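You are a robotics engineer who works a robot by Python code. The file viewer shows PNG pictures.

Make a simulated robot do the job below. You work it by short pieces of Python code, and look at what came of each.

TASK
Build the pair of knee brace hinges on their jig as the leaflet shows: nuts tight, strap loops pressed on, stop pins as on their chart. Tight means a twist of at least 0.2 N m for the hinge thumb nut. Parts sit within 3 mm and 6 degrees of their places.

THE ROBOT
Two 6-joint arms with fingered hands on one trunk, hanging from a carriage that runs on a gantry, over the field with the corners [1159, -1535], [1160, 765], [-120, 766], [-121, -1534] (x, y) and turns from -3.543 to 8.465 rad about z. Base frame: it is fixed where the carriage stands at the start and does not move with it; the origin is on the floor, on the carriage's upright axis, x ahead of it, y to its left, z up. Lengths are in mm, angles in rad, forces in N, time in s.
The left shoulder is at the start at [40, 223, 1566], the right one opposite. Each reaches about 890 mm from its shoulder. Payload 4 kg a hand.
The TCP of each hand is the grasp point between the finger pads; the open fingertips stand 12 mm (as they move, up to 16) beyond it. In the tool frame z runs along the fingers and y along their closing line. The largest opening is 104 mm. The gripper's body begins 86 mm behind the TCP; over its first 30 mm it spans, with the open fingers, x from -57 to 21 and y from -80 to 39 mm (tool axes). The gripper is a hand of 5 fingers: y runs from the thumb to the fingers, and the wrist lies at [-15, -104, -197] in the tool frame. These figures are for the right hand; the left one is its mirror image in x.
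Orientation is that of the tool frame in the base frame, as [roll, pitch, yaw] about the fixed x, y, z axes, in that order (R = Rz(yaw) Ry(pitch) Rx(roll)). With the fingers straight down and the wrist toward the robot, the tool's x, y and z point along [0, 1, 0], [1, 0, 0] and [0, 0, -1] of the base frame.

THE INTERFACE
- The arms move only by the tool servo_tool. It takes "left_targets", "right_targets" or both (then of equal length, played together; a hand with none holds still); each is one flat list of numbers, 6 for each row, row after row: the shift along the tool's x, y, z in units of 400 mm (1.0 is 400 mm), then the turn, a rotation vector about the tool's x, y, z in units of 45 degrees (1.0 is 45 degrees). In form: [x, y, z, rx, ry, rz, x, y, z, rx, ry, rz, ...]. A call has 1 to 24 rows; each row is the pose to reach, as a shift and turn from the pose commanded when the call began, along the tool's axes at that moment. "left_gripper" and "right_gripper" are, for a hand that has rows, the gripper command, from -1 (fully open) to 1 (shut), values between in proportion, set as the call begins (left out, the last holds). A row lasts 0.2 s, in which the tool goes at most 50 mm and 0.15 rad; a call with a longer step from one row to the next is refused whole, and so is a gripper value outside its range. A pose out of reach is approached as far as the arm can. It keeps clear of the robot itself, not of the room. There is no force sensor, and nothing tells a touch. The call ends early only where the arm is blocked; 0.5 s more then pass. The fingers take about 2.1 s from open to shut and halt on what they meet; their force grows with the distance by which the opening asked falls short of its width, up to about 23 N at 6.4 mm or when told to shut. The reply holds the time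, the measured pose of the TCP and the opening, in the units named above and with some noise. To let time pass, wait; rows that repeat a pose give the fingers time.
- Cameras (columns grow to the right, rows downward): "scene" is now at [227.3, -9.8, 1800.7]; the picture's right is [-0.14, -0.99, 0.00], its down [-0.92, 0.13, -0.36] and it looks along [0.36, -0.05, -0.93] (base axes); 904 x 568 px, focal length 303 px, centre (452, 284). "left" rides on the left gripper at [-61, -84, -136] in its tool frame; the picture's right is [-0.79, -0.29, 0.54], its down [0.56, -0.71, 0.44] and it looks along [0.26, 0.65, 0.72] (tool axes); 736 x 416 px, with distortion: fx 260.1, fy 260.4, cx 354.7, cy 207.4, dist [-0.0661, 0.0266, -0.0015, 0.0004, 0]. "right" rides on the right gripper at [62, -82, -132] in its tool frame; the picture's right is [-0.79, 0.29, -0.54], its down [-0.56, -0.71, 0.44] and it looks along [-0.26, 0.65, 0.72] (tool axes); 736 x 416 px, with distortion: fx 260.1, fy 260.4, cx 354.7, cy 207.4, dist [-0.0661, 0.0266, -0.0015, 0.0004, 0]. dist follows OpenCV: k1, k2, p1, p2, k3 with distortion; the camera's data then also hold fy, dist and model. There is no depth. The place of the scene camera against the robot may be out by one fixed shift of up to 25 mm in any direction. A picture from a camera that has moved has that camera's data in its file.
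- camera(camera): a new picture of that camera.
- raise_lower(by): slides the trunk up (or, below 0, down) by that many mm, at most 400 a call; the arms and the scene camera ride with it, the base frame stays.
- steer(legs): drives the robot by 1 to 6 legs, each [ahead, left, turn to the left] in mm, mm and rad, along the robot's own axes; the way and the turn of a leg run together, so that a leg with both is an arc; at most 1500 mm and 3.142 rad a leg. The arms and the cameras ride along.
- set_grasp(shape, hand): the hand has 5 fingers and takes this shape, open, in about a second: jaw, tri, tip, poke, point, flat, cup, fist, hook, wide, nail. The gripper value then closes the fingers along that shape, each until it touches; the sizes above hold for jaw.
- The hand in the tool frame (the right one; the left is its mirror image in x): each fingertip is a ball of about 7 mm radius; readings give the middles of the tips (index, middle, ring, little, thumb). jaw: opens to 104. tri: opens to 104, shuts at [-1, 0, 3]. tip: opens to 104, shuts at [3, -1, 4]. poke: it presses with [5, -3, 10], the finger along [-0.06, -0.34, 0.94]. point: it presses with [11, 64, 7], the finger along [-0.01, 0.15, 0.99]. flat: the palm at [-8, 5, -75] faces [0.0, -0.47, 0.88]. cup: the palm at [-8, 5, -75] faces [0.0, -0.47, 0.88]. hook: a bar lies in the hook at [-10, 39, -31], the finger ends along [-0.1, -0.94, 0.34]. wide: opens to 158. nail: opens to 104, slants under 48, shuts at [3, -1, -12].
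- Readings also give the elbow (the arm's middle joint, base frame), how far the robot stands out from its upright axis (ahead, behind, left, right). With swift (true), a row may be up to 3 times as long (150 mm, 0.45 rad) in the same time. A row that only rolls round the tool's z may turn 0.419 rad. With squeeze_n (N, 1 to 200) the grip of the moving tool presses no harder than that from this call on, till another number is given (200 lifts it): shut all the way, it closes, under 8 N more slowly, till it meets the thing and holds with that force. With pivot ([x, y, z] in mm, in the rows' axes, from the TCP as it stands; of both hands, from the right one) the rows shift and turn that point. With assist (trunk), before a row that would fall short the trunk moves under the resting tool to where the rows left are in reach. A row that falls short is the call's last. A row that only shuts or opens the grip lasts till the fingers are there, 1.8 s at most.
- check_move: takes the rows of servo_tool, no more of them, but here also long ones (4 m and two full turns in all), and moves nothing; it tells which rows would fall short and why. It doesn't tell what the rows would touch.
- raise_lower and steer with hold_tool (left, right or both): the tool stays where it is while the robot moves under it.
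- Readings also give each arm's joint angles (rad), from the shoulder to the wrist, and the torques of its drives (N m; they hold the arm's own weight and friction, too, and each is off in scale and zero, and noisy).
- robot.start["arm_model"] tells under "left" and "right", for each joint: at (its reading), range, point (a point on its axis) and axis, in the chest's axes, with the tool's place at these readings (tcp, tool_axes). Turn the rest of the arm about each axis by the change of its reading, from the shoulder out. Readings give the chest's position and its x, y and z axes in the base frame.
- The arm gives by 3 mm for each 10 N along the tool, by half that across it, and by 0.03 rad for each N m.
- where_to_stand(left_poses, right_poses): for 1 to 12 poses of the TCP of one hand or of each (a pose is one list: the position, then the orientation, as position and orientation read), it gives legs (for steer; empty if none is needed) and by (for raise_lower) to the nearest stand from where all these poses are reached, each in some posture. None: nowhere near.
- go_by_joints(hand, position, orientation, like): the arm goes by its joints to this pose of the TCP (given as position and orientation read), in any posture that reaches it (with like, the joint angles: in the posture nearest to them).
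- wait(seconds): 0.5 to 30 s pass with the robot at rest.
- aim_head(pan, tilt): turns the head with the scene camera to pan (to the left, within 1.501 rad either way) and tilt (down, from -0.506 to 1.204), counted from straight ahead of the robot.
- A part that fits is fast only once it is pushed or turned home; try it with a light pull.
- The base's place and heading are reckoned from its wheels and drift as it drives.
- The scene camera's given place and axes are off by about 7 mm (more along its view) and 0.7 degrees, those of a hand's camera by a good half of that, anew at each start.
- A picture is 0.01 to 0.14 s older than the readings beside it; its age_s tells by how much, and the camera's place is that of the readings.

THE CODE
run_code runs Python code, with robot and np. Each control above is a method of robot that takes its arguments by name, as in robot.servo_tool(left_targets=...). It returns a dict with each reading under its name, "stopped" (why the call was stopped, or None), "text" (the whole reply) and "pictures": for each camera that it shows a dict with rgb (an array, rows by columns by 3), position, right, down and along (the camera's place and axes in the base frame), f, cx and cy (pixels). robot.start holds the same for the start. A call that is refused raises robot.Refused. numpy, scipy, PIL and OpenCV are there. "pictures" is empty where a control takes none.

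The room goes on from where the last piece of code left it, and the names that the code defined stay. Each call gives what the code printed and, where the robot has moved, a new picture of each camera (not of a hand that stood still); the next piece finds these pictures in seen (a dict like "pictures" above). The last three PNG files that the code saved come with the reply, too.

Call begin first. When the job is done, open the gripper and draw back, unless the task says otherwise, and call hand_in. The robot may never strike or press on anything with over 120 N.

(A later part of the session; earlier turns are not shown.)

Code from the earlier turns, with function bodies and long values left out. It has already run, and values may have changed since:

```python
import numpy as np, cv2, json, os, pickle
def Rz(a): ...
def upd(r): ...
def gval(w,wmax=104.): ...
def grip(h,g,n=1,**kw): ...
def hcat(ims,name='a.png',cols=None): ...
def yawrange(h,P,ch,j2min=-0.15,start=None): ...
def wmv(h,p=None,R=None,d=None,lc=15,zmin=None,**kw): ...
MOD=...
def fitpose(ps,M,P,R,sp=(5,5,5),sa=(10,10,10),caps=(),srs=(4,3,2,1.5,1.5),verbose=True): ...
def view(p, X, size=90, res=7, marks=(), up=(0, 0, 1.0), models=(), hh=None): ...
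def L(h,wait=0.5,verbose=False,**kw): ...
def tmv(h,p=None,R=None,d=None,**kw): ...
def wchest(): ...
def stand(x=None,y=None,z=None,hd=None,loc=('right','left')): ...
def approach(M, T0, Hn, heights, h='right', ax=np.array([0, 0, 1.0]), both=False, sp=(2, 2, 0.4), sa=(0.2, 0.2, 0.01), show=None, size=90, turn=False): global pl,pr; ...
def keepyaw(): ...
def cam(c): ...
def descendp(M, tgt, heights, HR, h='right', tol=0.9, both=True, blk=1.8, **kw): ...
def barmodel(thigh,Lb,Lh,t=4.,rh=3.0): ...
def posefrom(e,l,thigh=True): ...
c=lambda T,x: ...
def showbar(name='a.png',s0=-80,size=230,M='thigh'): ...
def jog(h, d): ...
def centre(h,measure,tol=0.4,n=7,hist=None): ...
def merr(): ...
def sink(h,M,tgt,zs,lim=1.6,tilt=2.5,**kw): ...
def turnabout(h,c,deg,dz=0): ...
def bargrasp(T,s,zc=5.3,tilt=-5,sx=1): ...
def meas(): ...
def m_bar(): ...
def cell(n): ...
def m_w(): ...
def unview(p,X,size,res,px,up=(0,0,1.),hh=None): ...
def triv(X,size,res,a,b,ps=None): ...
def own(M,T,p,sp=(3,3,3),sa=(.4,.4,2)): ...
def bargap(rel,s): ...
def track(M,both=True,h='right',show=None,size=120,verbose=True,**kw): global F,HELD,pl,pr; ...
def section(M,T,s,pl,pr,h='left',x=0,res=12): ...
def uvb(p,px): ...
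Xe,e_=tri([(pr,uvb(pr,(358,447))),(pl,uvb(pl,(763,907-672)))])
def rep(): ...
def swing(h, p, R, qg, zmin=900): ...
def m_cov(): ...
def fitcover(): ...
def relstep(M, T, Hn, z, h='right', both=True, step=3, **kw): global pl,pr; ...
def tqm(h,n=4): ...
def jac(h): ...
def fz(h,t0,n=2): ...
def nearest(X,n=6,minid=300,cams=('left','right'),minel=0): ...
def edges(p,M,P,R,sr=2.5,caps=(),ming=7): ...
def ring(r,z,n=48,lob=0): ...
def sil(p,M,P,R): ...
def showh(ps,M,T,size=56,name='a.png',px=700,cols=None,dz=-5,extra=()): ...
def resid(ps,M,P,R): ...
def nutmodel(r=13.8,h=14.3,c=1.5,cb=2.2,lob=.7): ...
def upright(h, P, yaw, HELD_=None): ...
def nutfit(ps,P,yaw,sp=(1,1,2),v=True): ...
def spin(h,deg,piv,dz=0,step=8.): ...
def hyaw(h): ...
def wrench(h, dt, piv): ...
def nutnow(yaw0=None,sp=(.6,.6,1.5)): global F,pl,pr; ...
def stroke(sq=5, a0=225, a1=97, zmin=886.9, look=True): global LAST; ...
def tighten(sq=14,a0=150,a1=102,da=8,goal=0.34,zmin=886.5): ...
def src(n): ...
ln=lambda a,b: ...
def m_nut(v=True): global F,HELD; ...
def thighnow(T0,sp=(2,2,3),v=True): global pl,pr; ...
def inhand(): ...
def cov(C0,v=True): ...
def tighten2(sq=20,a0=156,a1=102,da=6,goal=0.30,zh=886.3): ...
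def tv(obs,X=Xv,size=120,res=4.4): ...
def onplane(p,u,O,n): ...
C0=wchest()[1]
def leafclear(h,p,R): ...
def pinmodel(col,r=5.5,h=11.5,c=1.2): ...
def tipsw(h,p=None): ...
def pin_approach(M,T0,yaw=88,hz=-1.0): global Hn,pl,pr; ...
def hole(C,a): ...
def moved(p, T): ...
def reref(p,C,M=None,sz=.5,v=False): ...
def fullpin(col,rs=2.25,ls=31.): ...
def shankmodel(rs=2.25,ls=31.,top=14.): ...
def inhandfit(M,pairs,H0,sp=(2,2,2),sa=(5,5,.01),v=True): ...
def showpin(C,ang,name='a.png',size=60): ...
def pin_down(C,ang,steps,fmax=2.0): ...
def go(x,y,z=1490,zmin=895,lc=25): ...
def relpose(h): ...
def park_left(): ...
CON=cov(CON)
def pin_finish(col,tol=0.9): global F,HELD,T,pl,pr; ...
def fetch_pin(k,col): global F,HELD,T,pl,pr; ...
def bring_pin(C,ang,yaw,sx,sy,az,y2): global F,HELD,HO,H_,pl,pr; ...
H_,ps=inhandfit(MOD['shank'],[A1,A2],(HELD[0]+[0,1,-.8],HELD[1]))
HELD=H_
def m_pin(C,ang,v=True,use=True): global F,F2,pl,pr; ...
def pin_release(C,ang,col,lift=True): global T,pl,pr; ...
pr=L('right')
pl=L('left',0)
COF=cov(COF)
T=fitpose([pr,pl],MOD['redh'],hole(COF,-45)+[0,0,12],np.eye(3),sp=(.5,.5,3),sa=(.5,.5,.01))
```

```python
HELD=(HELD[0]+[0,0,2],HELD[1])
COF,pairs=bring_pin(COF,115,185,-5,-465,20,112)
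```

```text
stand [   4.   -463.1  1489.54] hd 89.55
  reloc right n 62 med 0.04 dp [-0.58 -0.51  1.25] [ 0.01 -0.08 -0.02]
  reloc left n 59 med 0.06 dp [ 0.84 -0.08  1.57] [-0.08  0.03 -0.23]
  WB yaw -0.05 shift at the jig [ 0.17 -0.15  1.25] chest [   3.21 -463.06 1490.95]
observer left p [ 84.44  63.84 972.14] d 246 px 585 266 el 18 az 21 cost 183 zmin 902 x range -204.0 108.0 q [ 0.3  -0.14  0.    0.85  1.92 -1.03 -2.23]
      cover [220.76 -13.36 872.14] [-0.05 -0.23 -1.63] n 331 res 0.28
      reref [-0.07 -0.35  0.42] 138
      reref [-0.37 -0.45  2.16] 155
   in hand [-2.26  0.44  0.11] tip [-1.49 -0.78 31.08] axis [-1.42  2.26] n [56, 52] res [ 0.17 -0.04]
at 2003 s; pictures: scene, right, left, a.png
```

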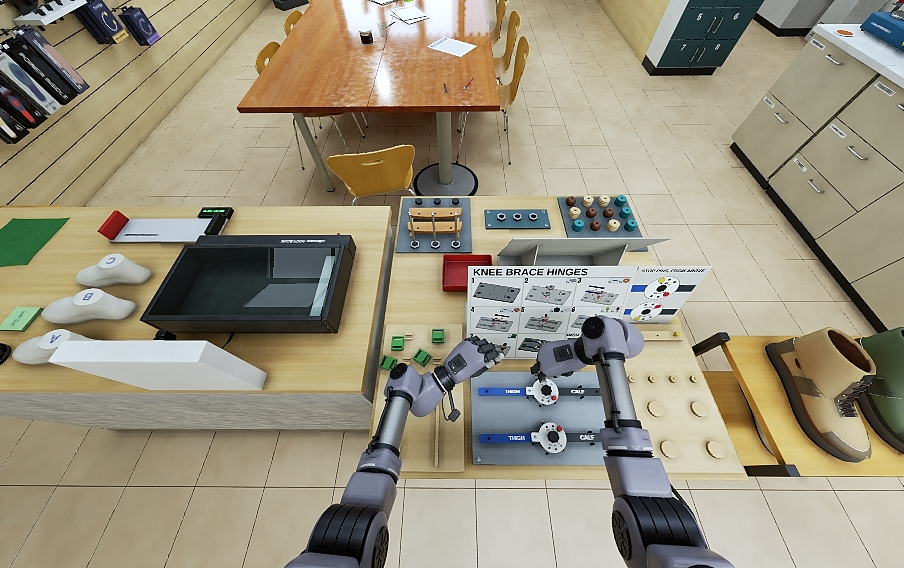

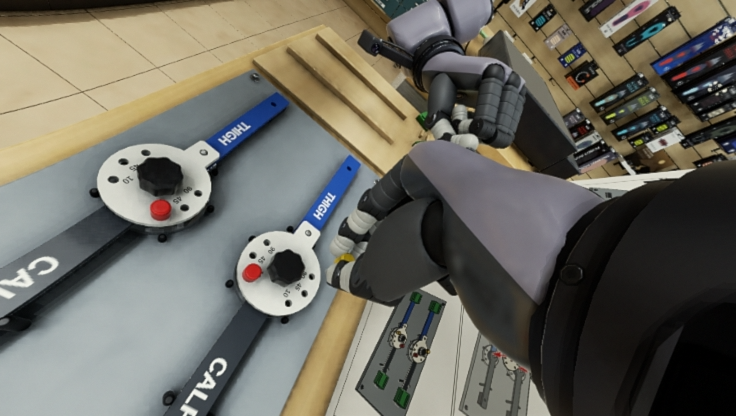

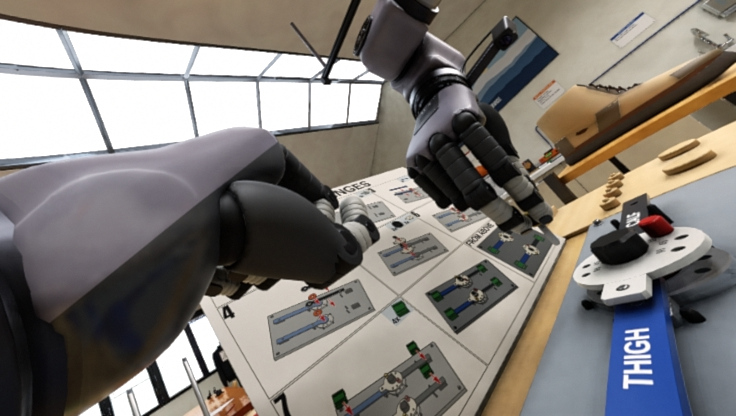

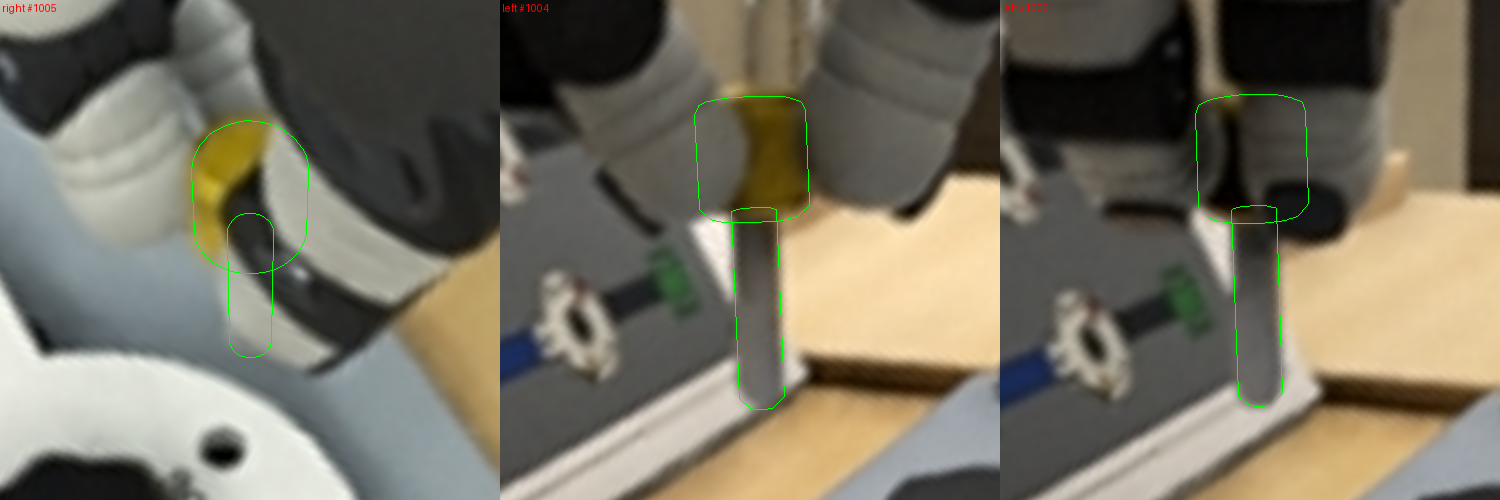

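```python
HELD=H_
def pin_centre(C,ang,yaw):
    Hh=hole(C,ang)
    tmv('right',*upright('right',Hh+[0,0,31+12],yaw),step=5); m_pin(C,ang)
    p_,R_=upright('right',Hh+[0,0,31+3.2],yaw); wmv('right',d=p_-pr['tw'][0],step=3)
    ok=centre('right',lambda:m_pin(C,ang),tol=0.4,n=7); showpin(C,ang); return ok
pin_centre(COF,115,185)
```

```text
tip err [0.13 1.2 ] tip z 8.80 tilt [-0.11 -0.01] | left lateral 0.41 dz -0.73 n 73 lm 0
      tip err [-0.87 -0.04] tip z 3.03 tilt [-0.07 -0.01] | left lateral 0.48 dz -0.27 n 74 lm 0
   centre 0 err [-0.87 -0.04]
      tip err [0.53 0.75] tip z 3.72 tilt [-0.08 -0.02] | left lateral 0.36 dz -0.19 n 74 lm 0
   centre 1 err [0.53 0.75]
      tip err [ 0.21 -0.47] tip z 3.78 tilt [-0.1  0.1] | left lateral 0.38 dz -0.16 n 72 lm 0
   centre 2 err [ 0.21 -0.47]
      tip err [ 0.31 -0.45] tip z 3.78 tilt [-0.11  0.1 ] | left lateral 0.37 dz -0.16 n 72 lm 0
   centre 3 err [ 0.31 -0.45]
      tip err [0.09 0.6 ] tip z 3.48 tilt [-0.07  0.08] | left lateral 0.40 dz 0.09 n 73 lm 0
   centre 4 err [0.09 0.6 ]
      tip err [0.12 0.89] tip z 2.91 tilt [-0.17 -0.02] | left lateral 0.65 dz -0.35 n 73 lm 0
   centre 5 err [0.12 0.89]
      tip err [0.04 0.74] tip z 2.64 tilt [-0.15 -0.03] | left lateral 0.54 dz -0.21 n 72 lm 0
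   centre 6 err [0.04 0.74]
at 2015 s; pictures: scene, right, a.png
```

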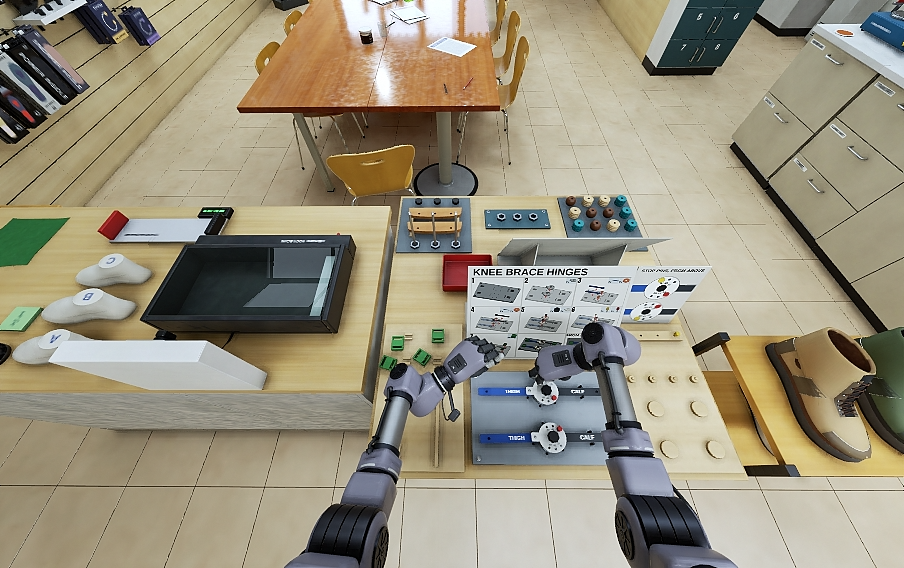

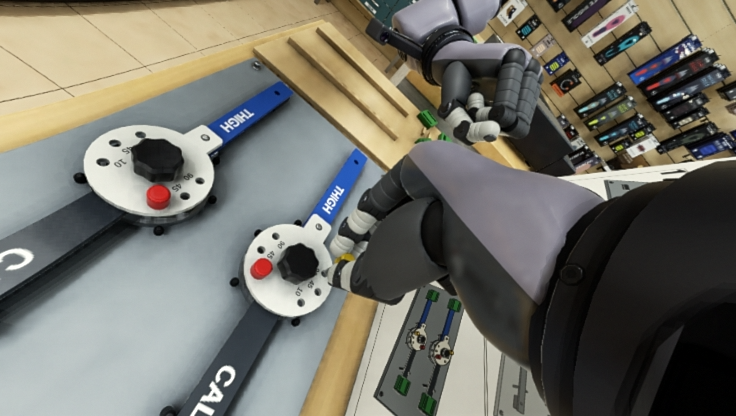

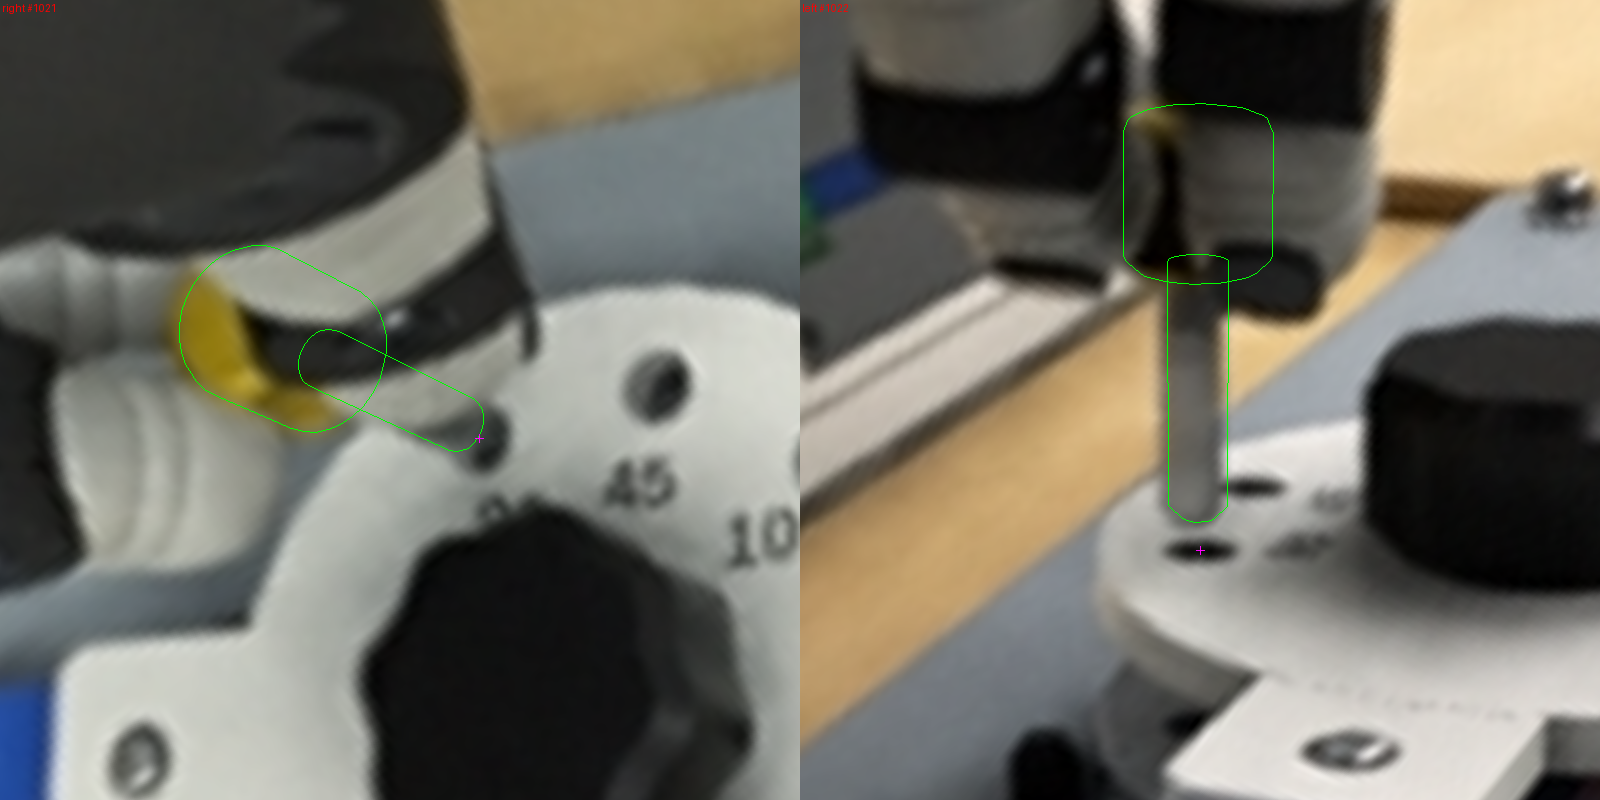

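```python
for k in range(4):
    jog('right',[0,-0.55]) if k==0 else jog('right',[0,-0.6*e_[1]])
    e_=m_pin(COF,115)
    if np.abs(e_).max()<0.5: break
print(pin_down(COF,115,[2.0,1.8,1.8,2.5,3,3,2.2,1.6],fmax=1.8))
showpin(COF,115)
```

```text
tip err [ 0.25 -0.21] tip z 2.56 tilt [-0.06  0.1 ] | left lateral 0.52 dz -0.17 n 71 lm 0
      tip err [0.16 1.12] tip z 1.05 tilt [-0.08  0.09] | left lateral 1.32 dz 0.24 n 70 lm 0
   force [ 0.16 -0.18  0.31]
      tip err [0.15 0.89] tip z -0.17 tilt [-0.06  0.1 ] | left lateral 0.74 dz -0.00 n 62 lm 0
   force [ 0.09 -0.05  0.27]
      tip err [0.24 0.64] tip z -2.13 tilt [-0.07  0.1 ] | left lateral 0.63 dz 0.00 n 52 lm 0
   force [ 0.23 -0.21  0.14]
      tip err [0.3  0.57] tip z -4.73 tilt [-0.08  0.1 ] | left lateral 0.69 dz 0.00 n 40 lm 0
   force [0.06 0.   0.29]
      tip err [ 0.13 -0.98] tip z -8.16 tilt [-0.06 -0.07] | left lateral 0.27 dz -0.00 n 24 lm 0
   force [-0.15  0.18  0.17]
      tip err [-0.14  0.1 ] tip z -10.35 tilt [-0.03 -0.07] | left lateral 0.17 dz -0.00 n 17 lm 0
   force [-0.2  -0.05  0.24]
      tip err [-0.05 -0.02] tip z -13.19 tilt [-0.16 -0.07] | left lateral 0.24 dz 0.00 n 4 lm 0
   force [-0.03 -0.26  0.29]
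      tip err [-0.   -0.08] tip z -14.68 tilt [-0.17 -0.08] | left lateral 0.00 dz 0.00 n 0 lm 0
   force [ 0.04 -0.07  0.1 ]
True
at 2035 s; pictures: scene, right, a.png
```

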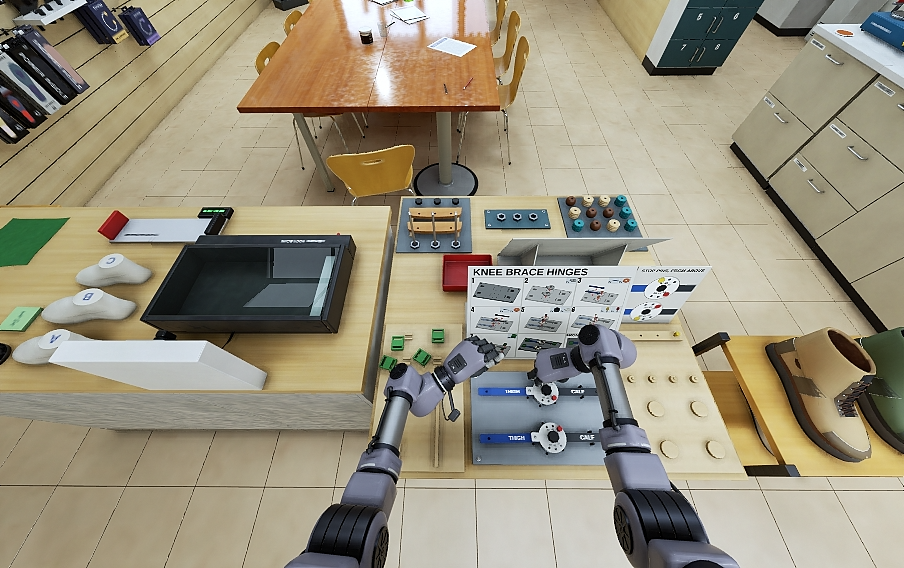

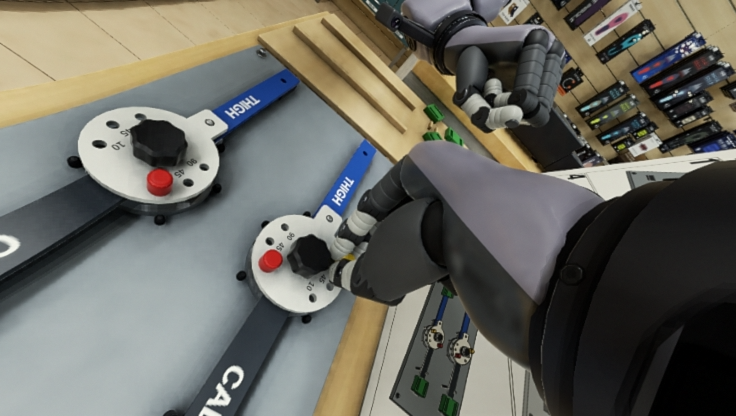

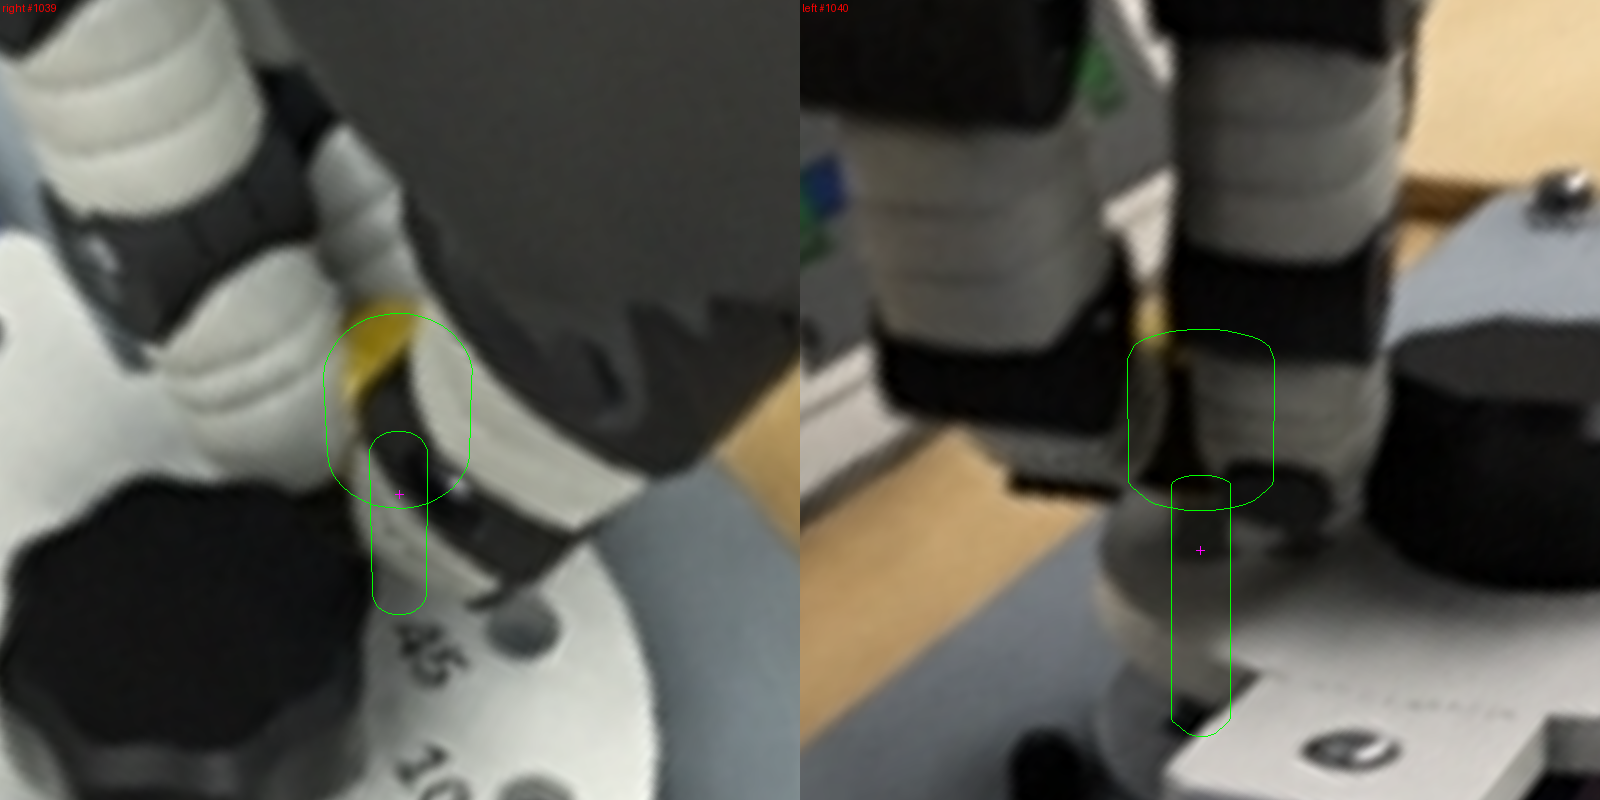

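```python
print(pin_down(COF,115,[1.6],fmax=1.8))
COF=pin_release(COF,115,'yellow')
```

```text
tip err [ 0.01 -0.9 ] tip z -15.80 tilt [-0.16 -0.09] | left lateral 0.00 dz 0.00 n 0 lm 0
   force [-0.14  0.28 -0.13]
True
      cover [219.62 -13.24 872.72] [ 0.68 -0.27 -0.7 ] n 286 res 0.47
fit P [209.8   10.33 884.69] tilt/yaw [-0.09  0.28 -0.  ] sd [0.14 0.08 0.07 0.45 0.48 0.01] n [22, 72] med 0.26
head top over the hole [ 0.88 -0.12 11.74]
at 2043 s; pictures: scene, right, a.png
```

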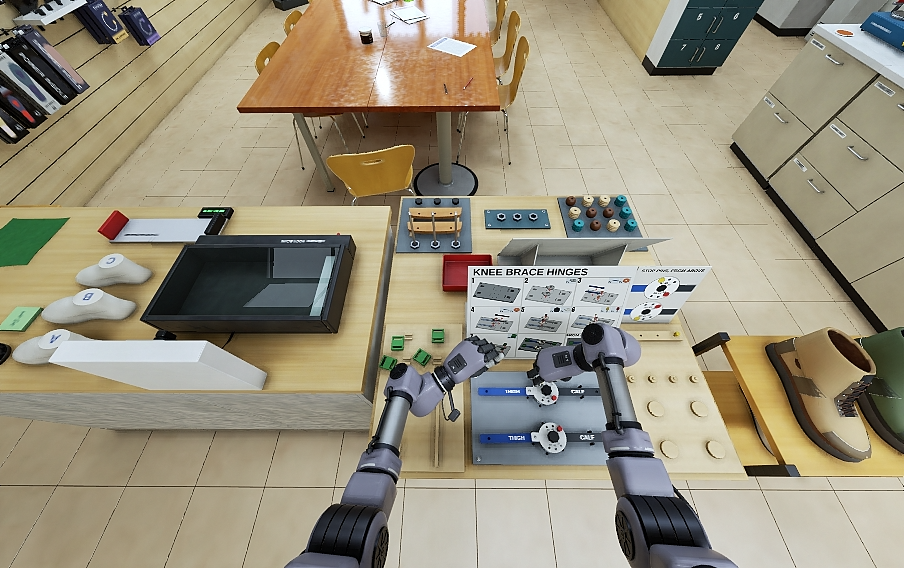

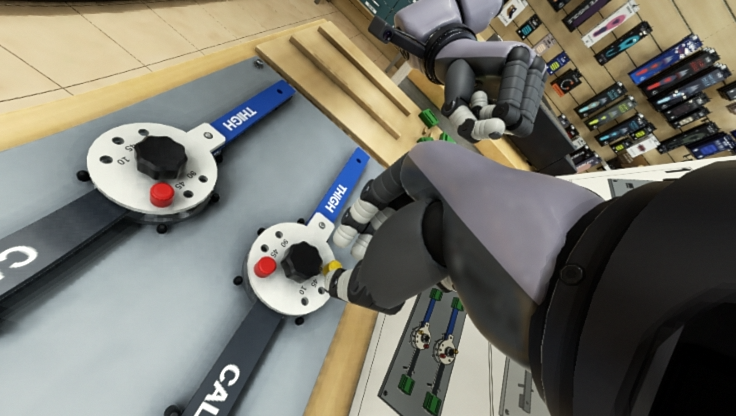

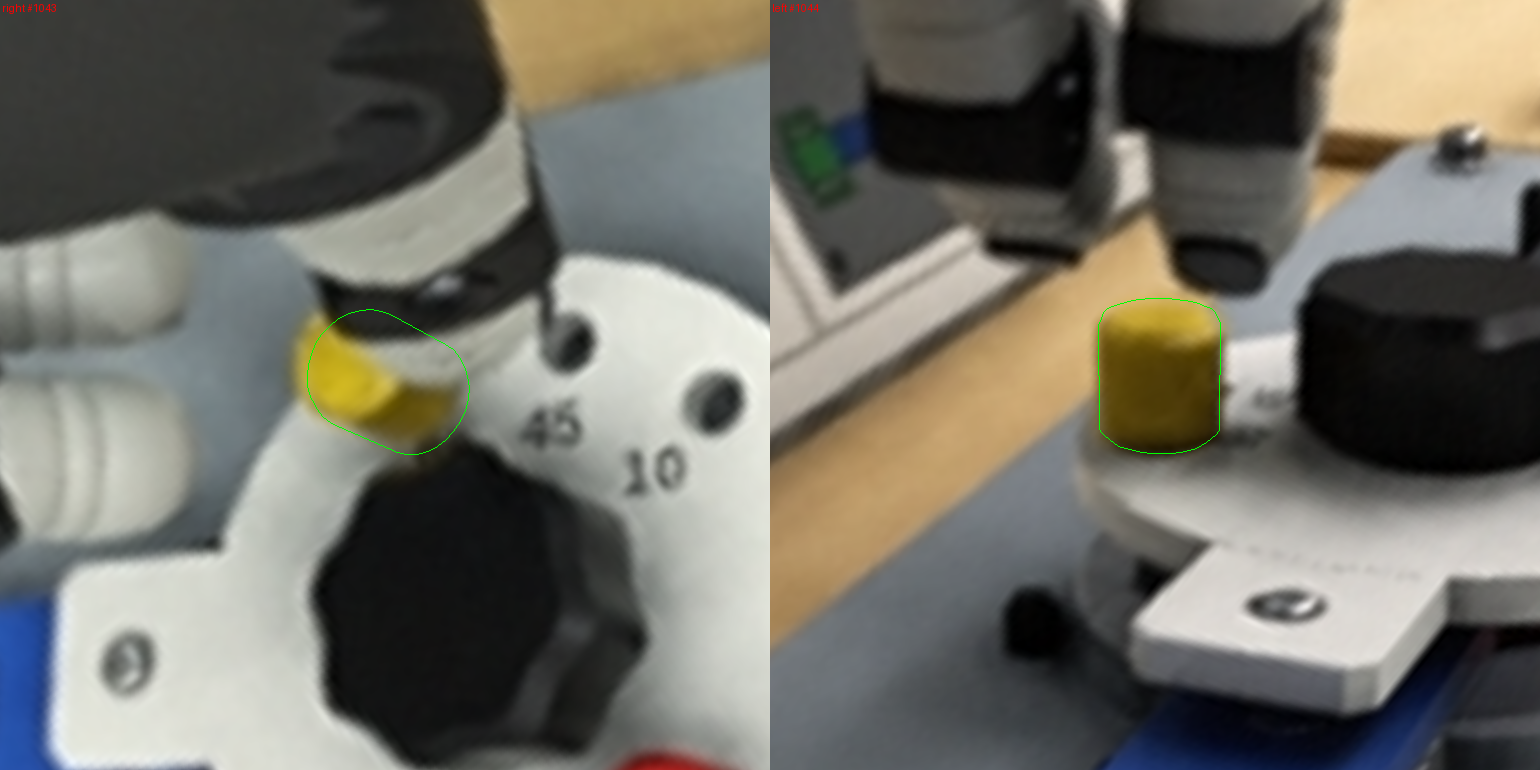

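```python
wmv('right',d=[0,0,8],step=4); spin('right',115-hyaw('right'),(-1.7,1.0),dz=26)
pr=L('right'); pl=L('left',0); COF=cov((np.array([220.7,-13.3,872.]),Rz(-1.5)))
for a_,c_ in ((115,'yellowh'),(-45,'redh')):
    T=fitpose([pr,pl],MOD[c_],hole(COF,a_)+[0,0,12],np.eye(3),sp=(.5,.5,3),sa=(.5,.5,.01),verbose=False); print(T[0]-hole(COF,a_))
wmv('right',d=[25,-40,0])
fetch_pin(3,'yellow')
```

```text
cover [220.5  -13.52 872.23] [-0.05 -0.16 -1.53] n 301 res 0.31
[-0.17  0.09 12.46]
[-0.39 -0.08 12.69]
stand [ 252.33 -440.38 1490.95] hd 89.32
  reloc right n 53 med 0.04 dp [-0.19  0.13 -1.3 ] [0.02 0.07 0.05]
  WB yaw -0.01 shift at the jig [ 0.02 -0.23 -0.05] chest [ 252.48 -440.44 1489.65]
fit P [634.1  150.29 880.29] tilt/yaw [-0.  0. -0.] sd [0.1  0.1  0.15 0.01 0.01 0.01] n [50, 40] med 0.26
  z 24 pin [634.63 150.1  879.58] err [0.31 0.56 0.18] lm 0 10 tq [14.6   4.04  7.65 -0.67  0.55]
  z 10 pin [636.31 150.68 877.77] err [-0.14  1.14  2.19] lm 0 10 tq [14.59  4.34  7.59 -0.73  0.55]
  z 0 pin [635.46 149.84 879.47] err [ 0.95 -1.36 -2.11] lm 0 10 tq [15.25  4.05  7.32 -0.66  0.57]
   err [ 0.95 -1.36 -2.11]
   err [ 0.44  0.21 -1.98]
right t 2069.7 meas-cmd [-1.05 -0.8   1.03] [-0.01 -0.16  0.18] w 5.1 tq [15.37  4.25  7.15 -0.65  0.56 -0.06] tips [[5.4, 10.0, 2.8], [-9.5, 7.8, 4.1], [0.1, -10.7, 2.6]]
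[-0.07 -0.14  0.08]
right t 2075.9 meas-cmd [ 0.35 -0.9   1.03] [-0.   -0.05  0.24] w 5.5 tq [13.71  4.73  7.78 -0.7   0.59 -0.08] tips [[5.4, 10.0, 2.8], [-10.4, 8.7, 3.4], [0.2, -9.7, 2.4]]
at 2076 s; pictures: scene, right, left, a.png
```

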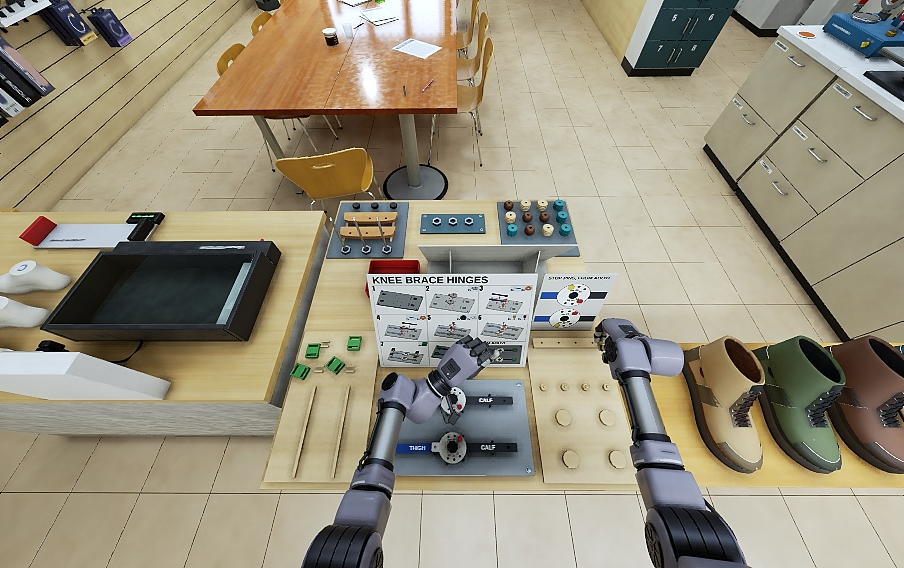

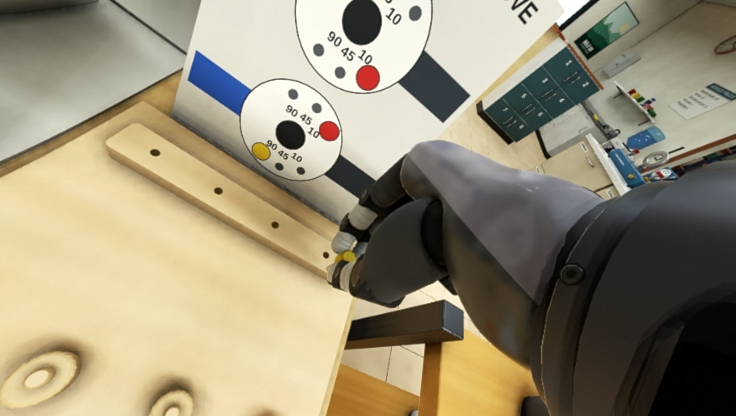

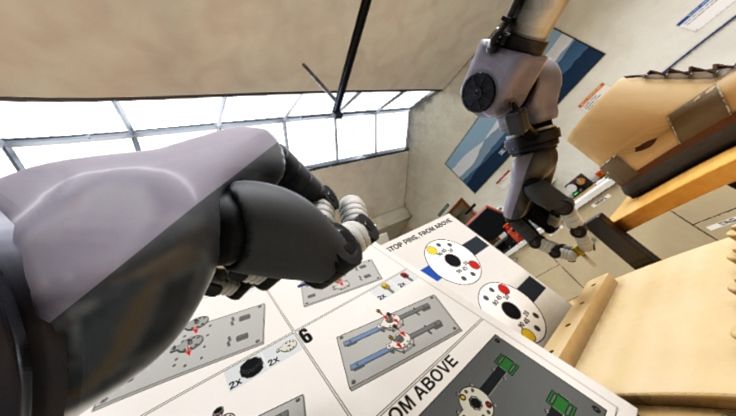

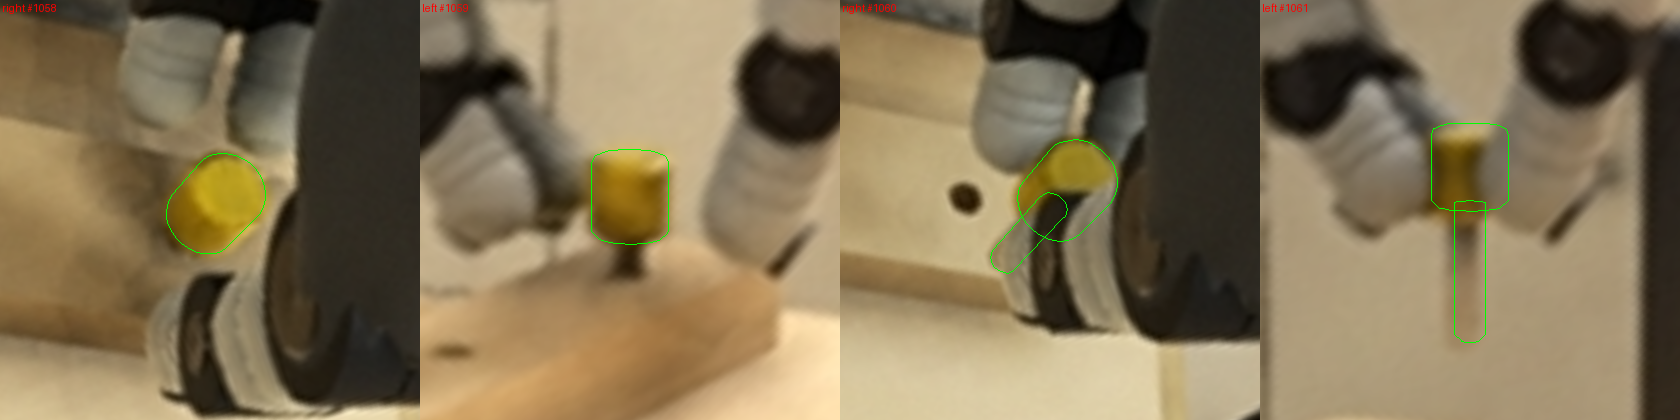

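```python
HELD=(HELD[0]+[0,0,2],HELD[1])
print(yawrange('right',[209,-148.5,900],(np.array([-10,-580,1490.]),C0)))
CON,pairs=bring_pin(CON,-115,175,-10,-580,20,108)
```

```text
[[100, 260]]
stand [ -10.03 -584.51 1489.05] hd 89.24
  reloc right n 69 med 0.03 dp [-0.05  2.22  0.16] [ 0.02  0.07 -0.02]
  reloc left n 39 med 0.07 dp [-0.88  1.18 -1.02] [-0.02 -0.05  0.1 ]
  WB yaw 0.04 shift at the jig [-0.51  1.53 -0.48] chest [ -10.18 -582.92 1488.62]
observer left p [ 70.47 -91.5  975.29] d 263 px 586 265 el 17 az 17 cost 195 zmin 902 x range -224.0 92.0 q [ 0.19 -0.14  0.    1.02  1.84 -1.09 -2.13]
      cover [ 220.07 -124.59  871.56] [ 0.2  -0.25 -1.23] n 288 res 0.18
      reref [ 0.32 -0.3   0.31] 75
      reref [0.11 0.88 0.86] 68
   in hand [-0.93  1.05 -2.16] tip [-0.84  1.33 28.83] axis [-0.16 -0.52] n [63, 61] res [ 0.14 -0.05]
at 2091 s; pictures: scene, right, left, a.png
```

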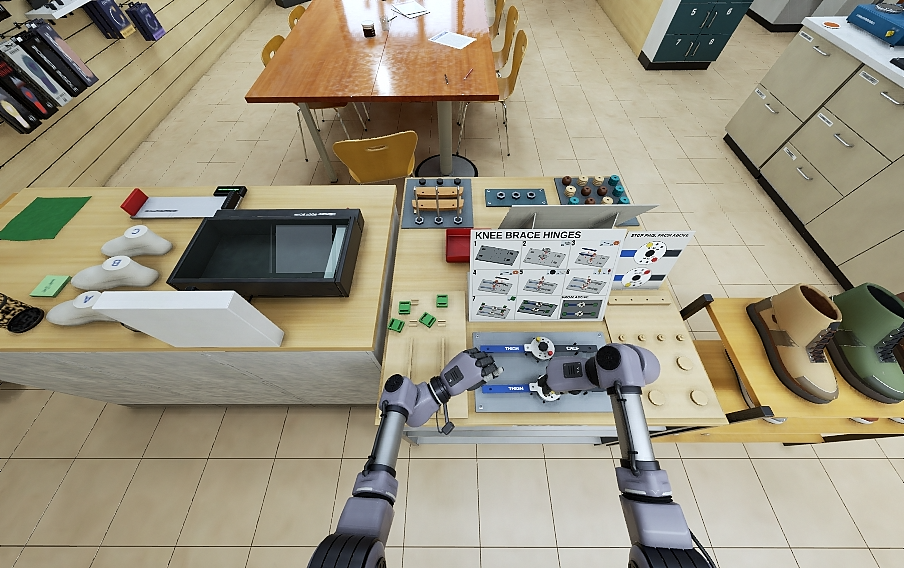

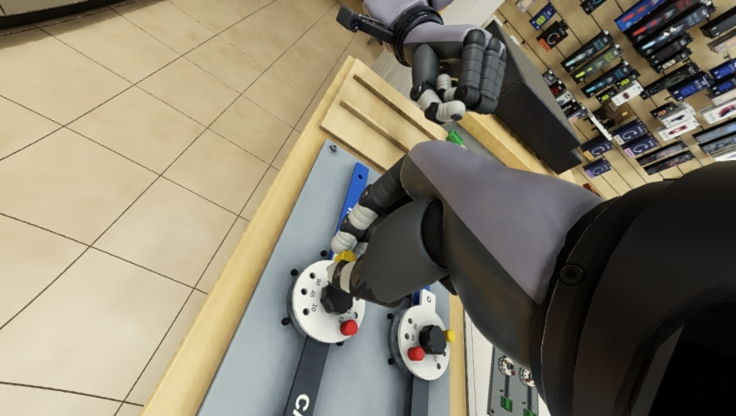

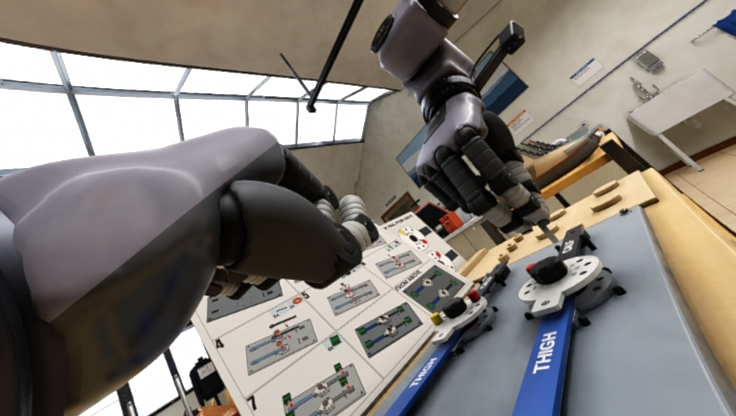

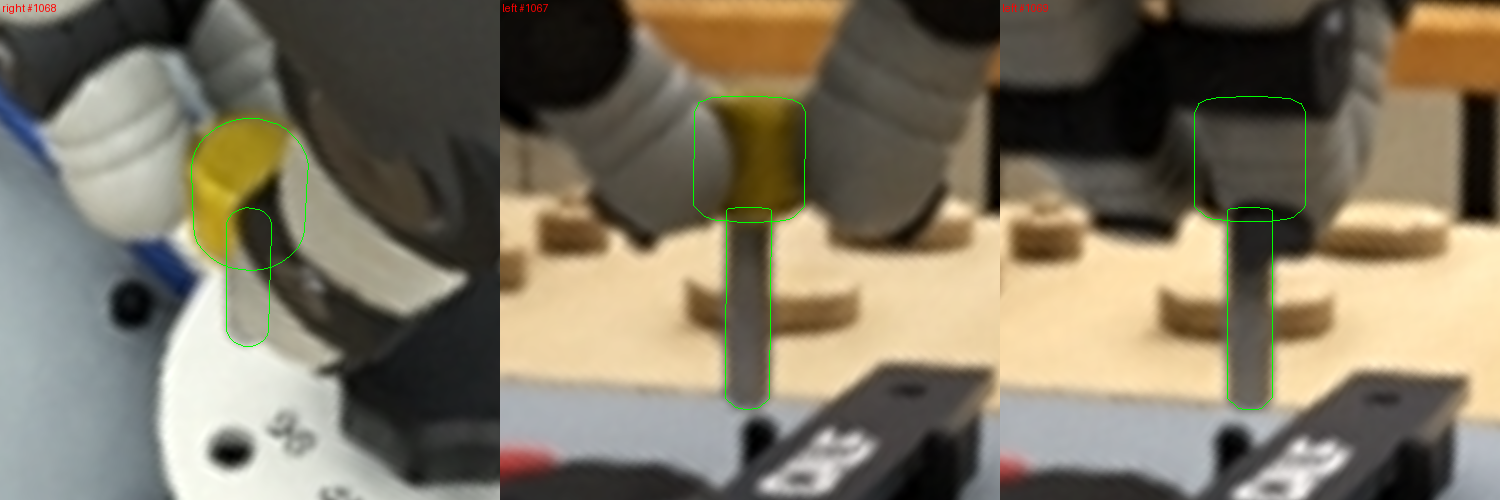

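```python
HELD=H_
ok=pin_centre(CON,-115,175)
```

```text
tip err [-0.89 -0.42] tip z 11.24 tilt [ 0.13 -0.25] | left lateral 0.77 dz -0.16 n 37 lm 0
      tip err [0.36 1.16] tip z 3.65 tilt [ 0.11 -0.26] | left lateral 0.77 dz 0.29 n 43 lm 0
   centre 0 err [0.36 1.16]
      tip err [0.31 0.05] tip z 2.92 tilt [ 0.12 -0.26] | left lateral 0.92 dz -0.17 n 50 lm 0
   centre 1 err [0.31 0.05]
at 2096 s; pictures: scene, right, a.png
```

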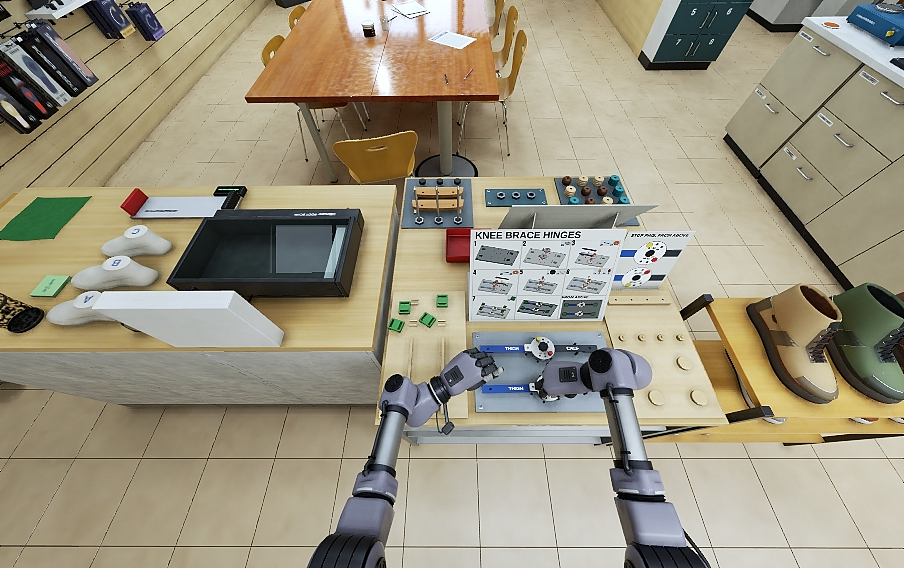

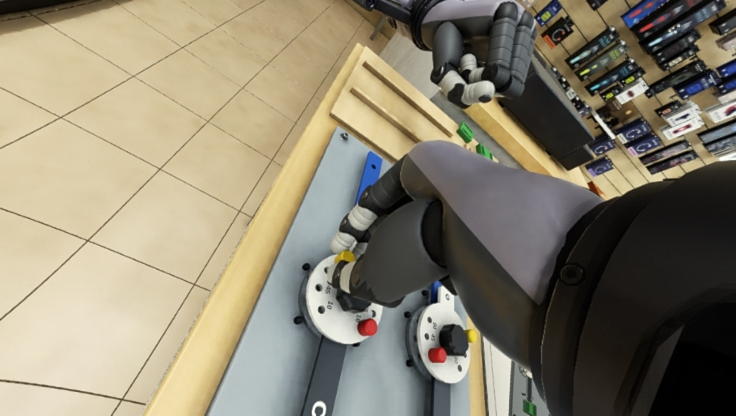

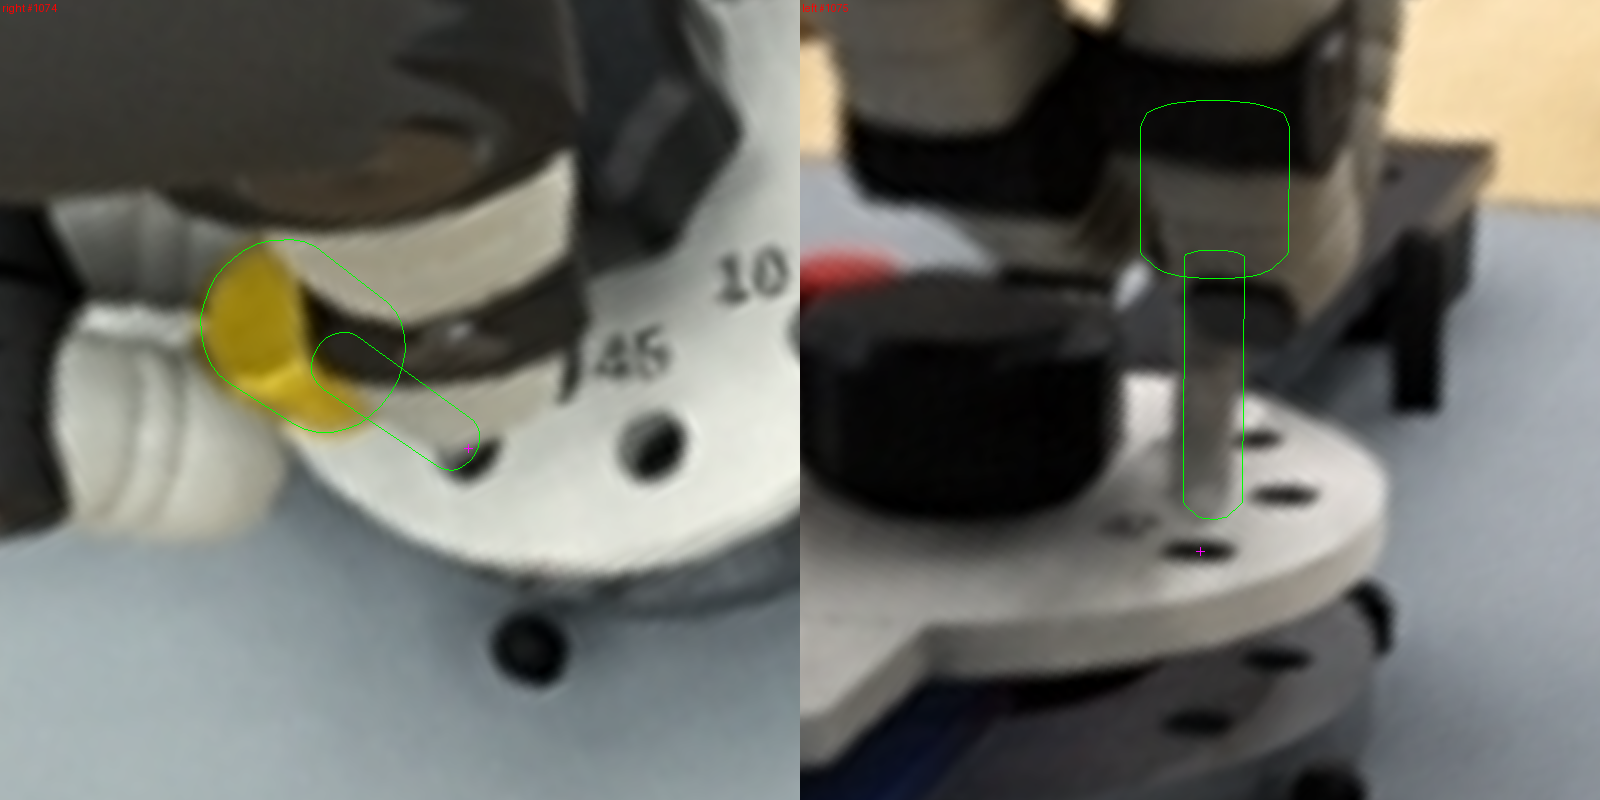

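```python
print(pin_down(CON,-115,[2.2,1.8,1.8,2.5,3,3,2.0,1.4],fmax=1.8))
showpin(CON,-115)
```

```text
tip err [ 0.01 -0.38] tip z 2.08 tilt [ 0.11 -0.23] | left lateral -0.50 dz -0.53 n 51 lm 0
   force [ 0.06 -0.06  0.54]
      tip err [-0.2   0.93] tip z 0.60 tilt [ 0.11 -0.23] | left lateral 1.32 dz -0.04 n 46 lm 0
   force [-0.02  0.07  0.88]
      tip err [-0.2   0.92] tip z -1.61 tilt [ 0.11 -0.18] | left lateral 1.46 dz 0.04 n 40 lm 0
   force [-0.11 -0.25  1.69]
      tip err [-0.99  1.03] tip z -3.74 tilt [ 0.11 -0.18] | left lateral 1.28 dz 0.00 n 30 lm 0
   force [ 0.16 -0.48  2.54]
False
at 2107 s; pictures: scene, right, a.png
```

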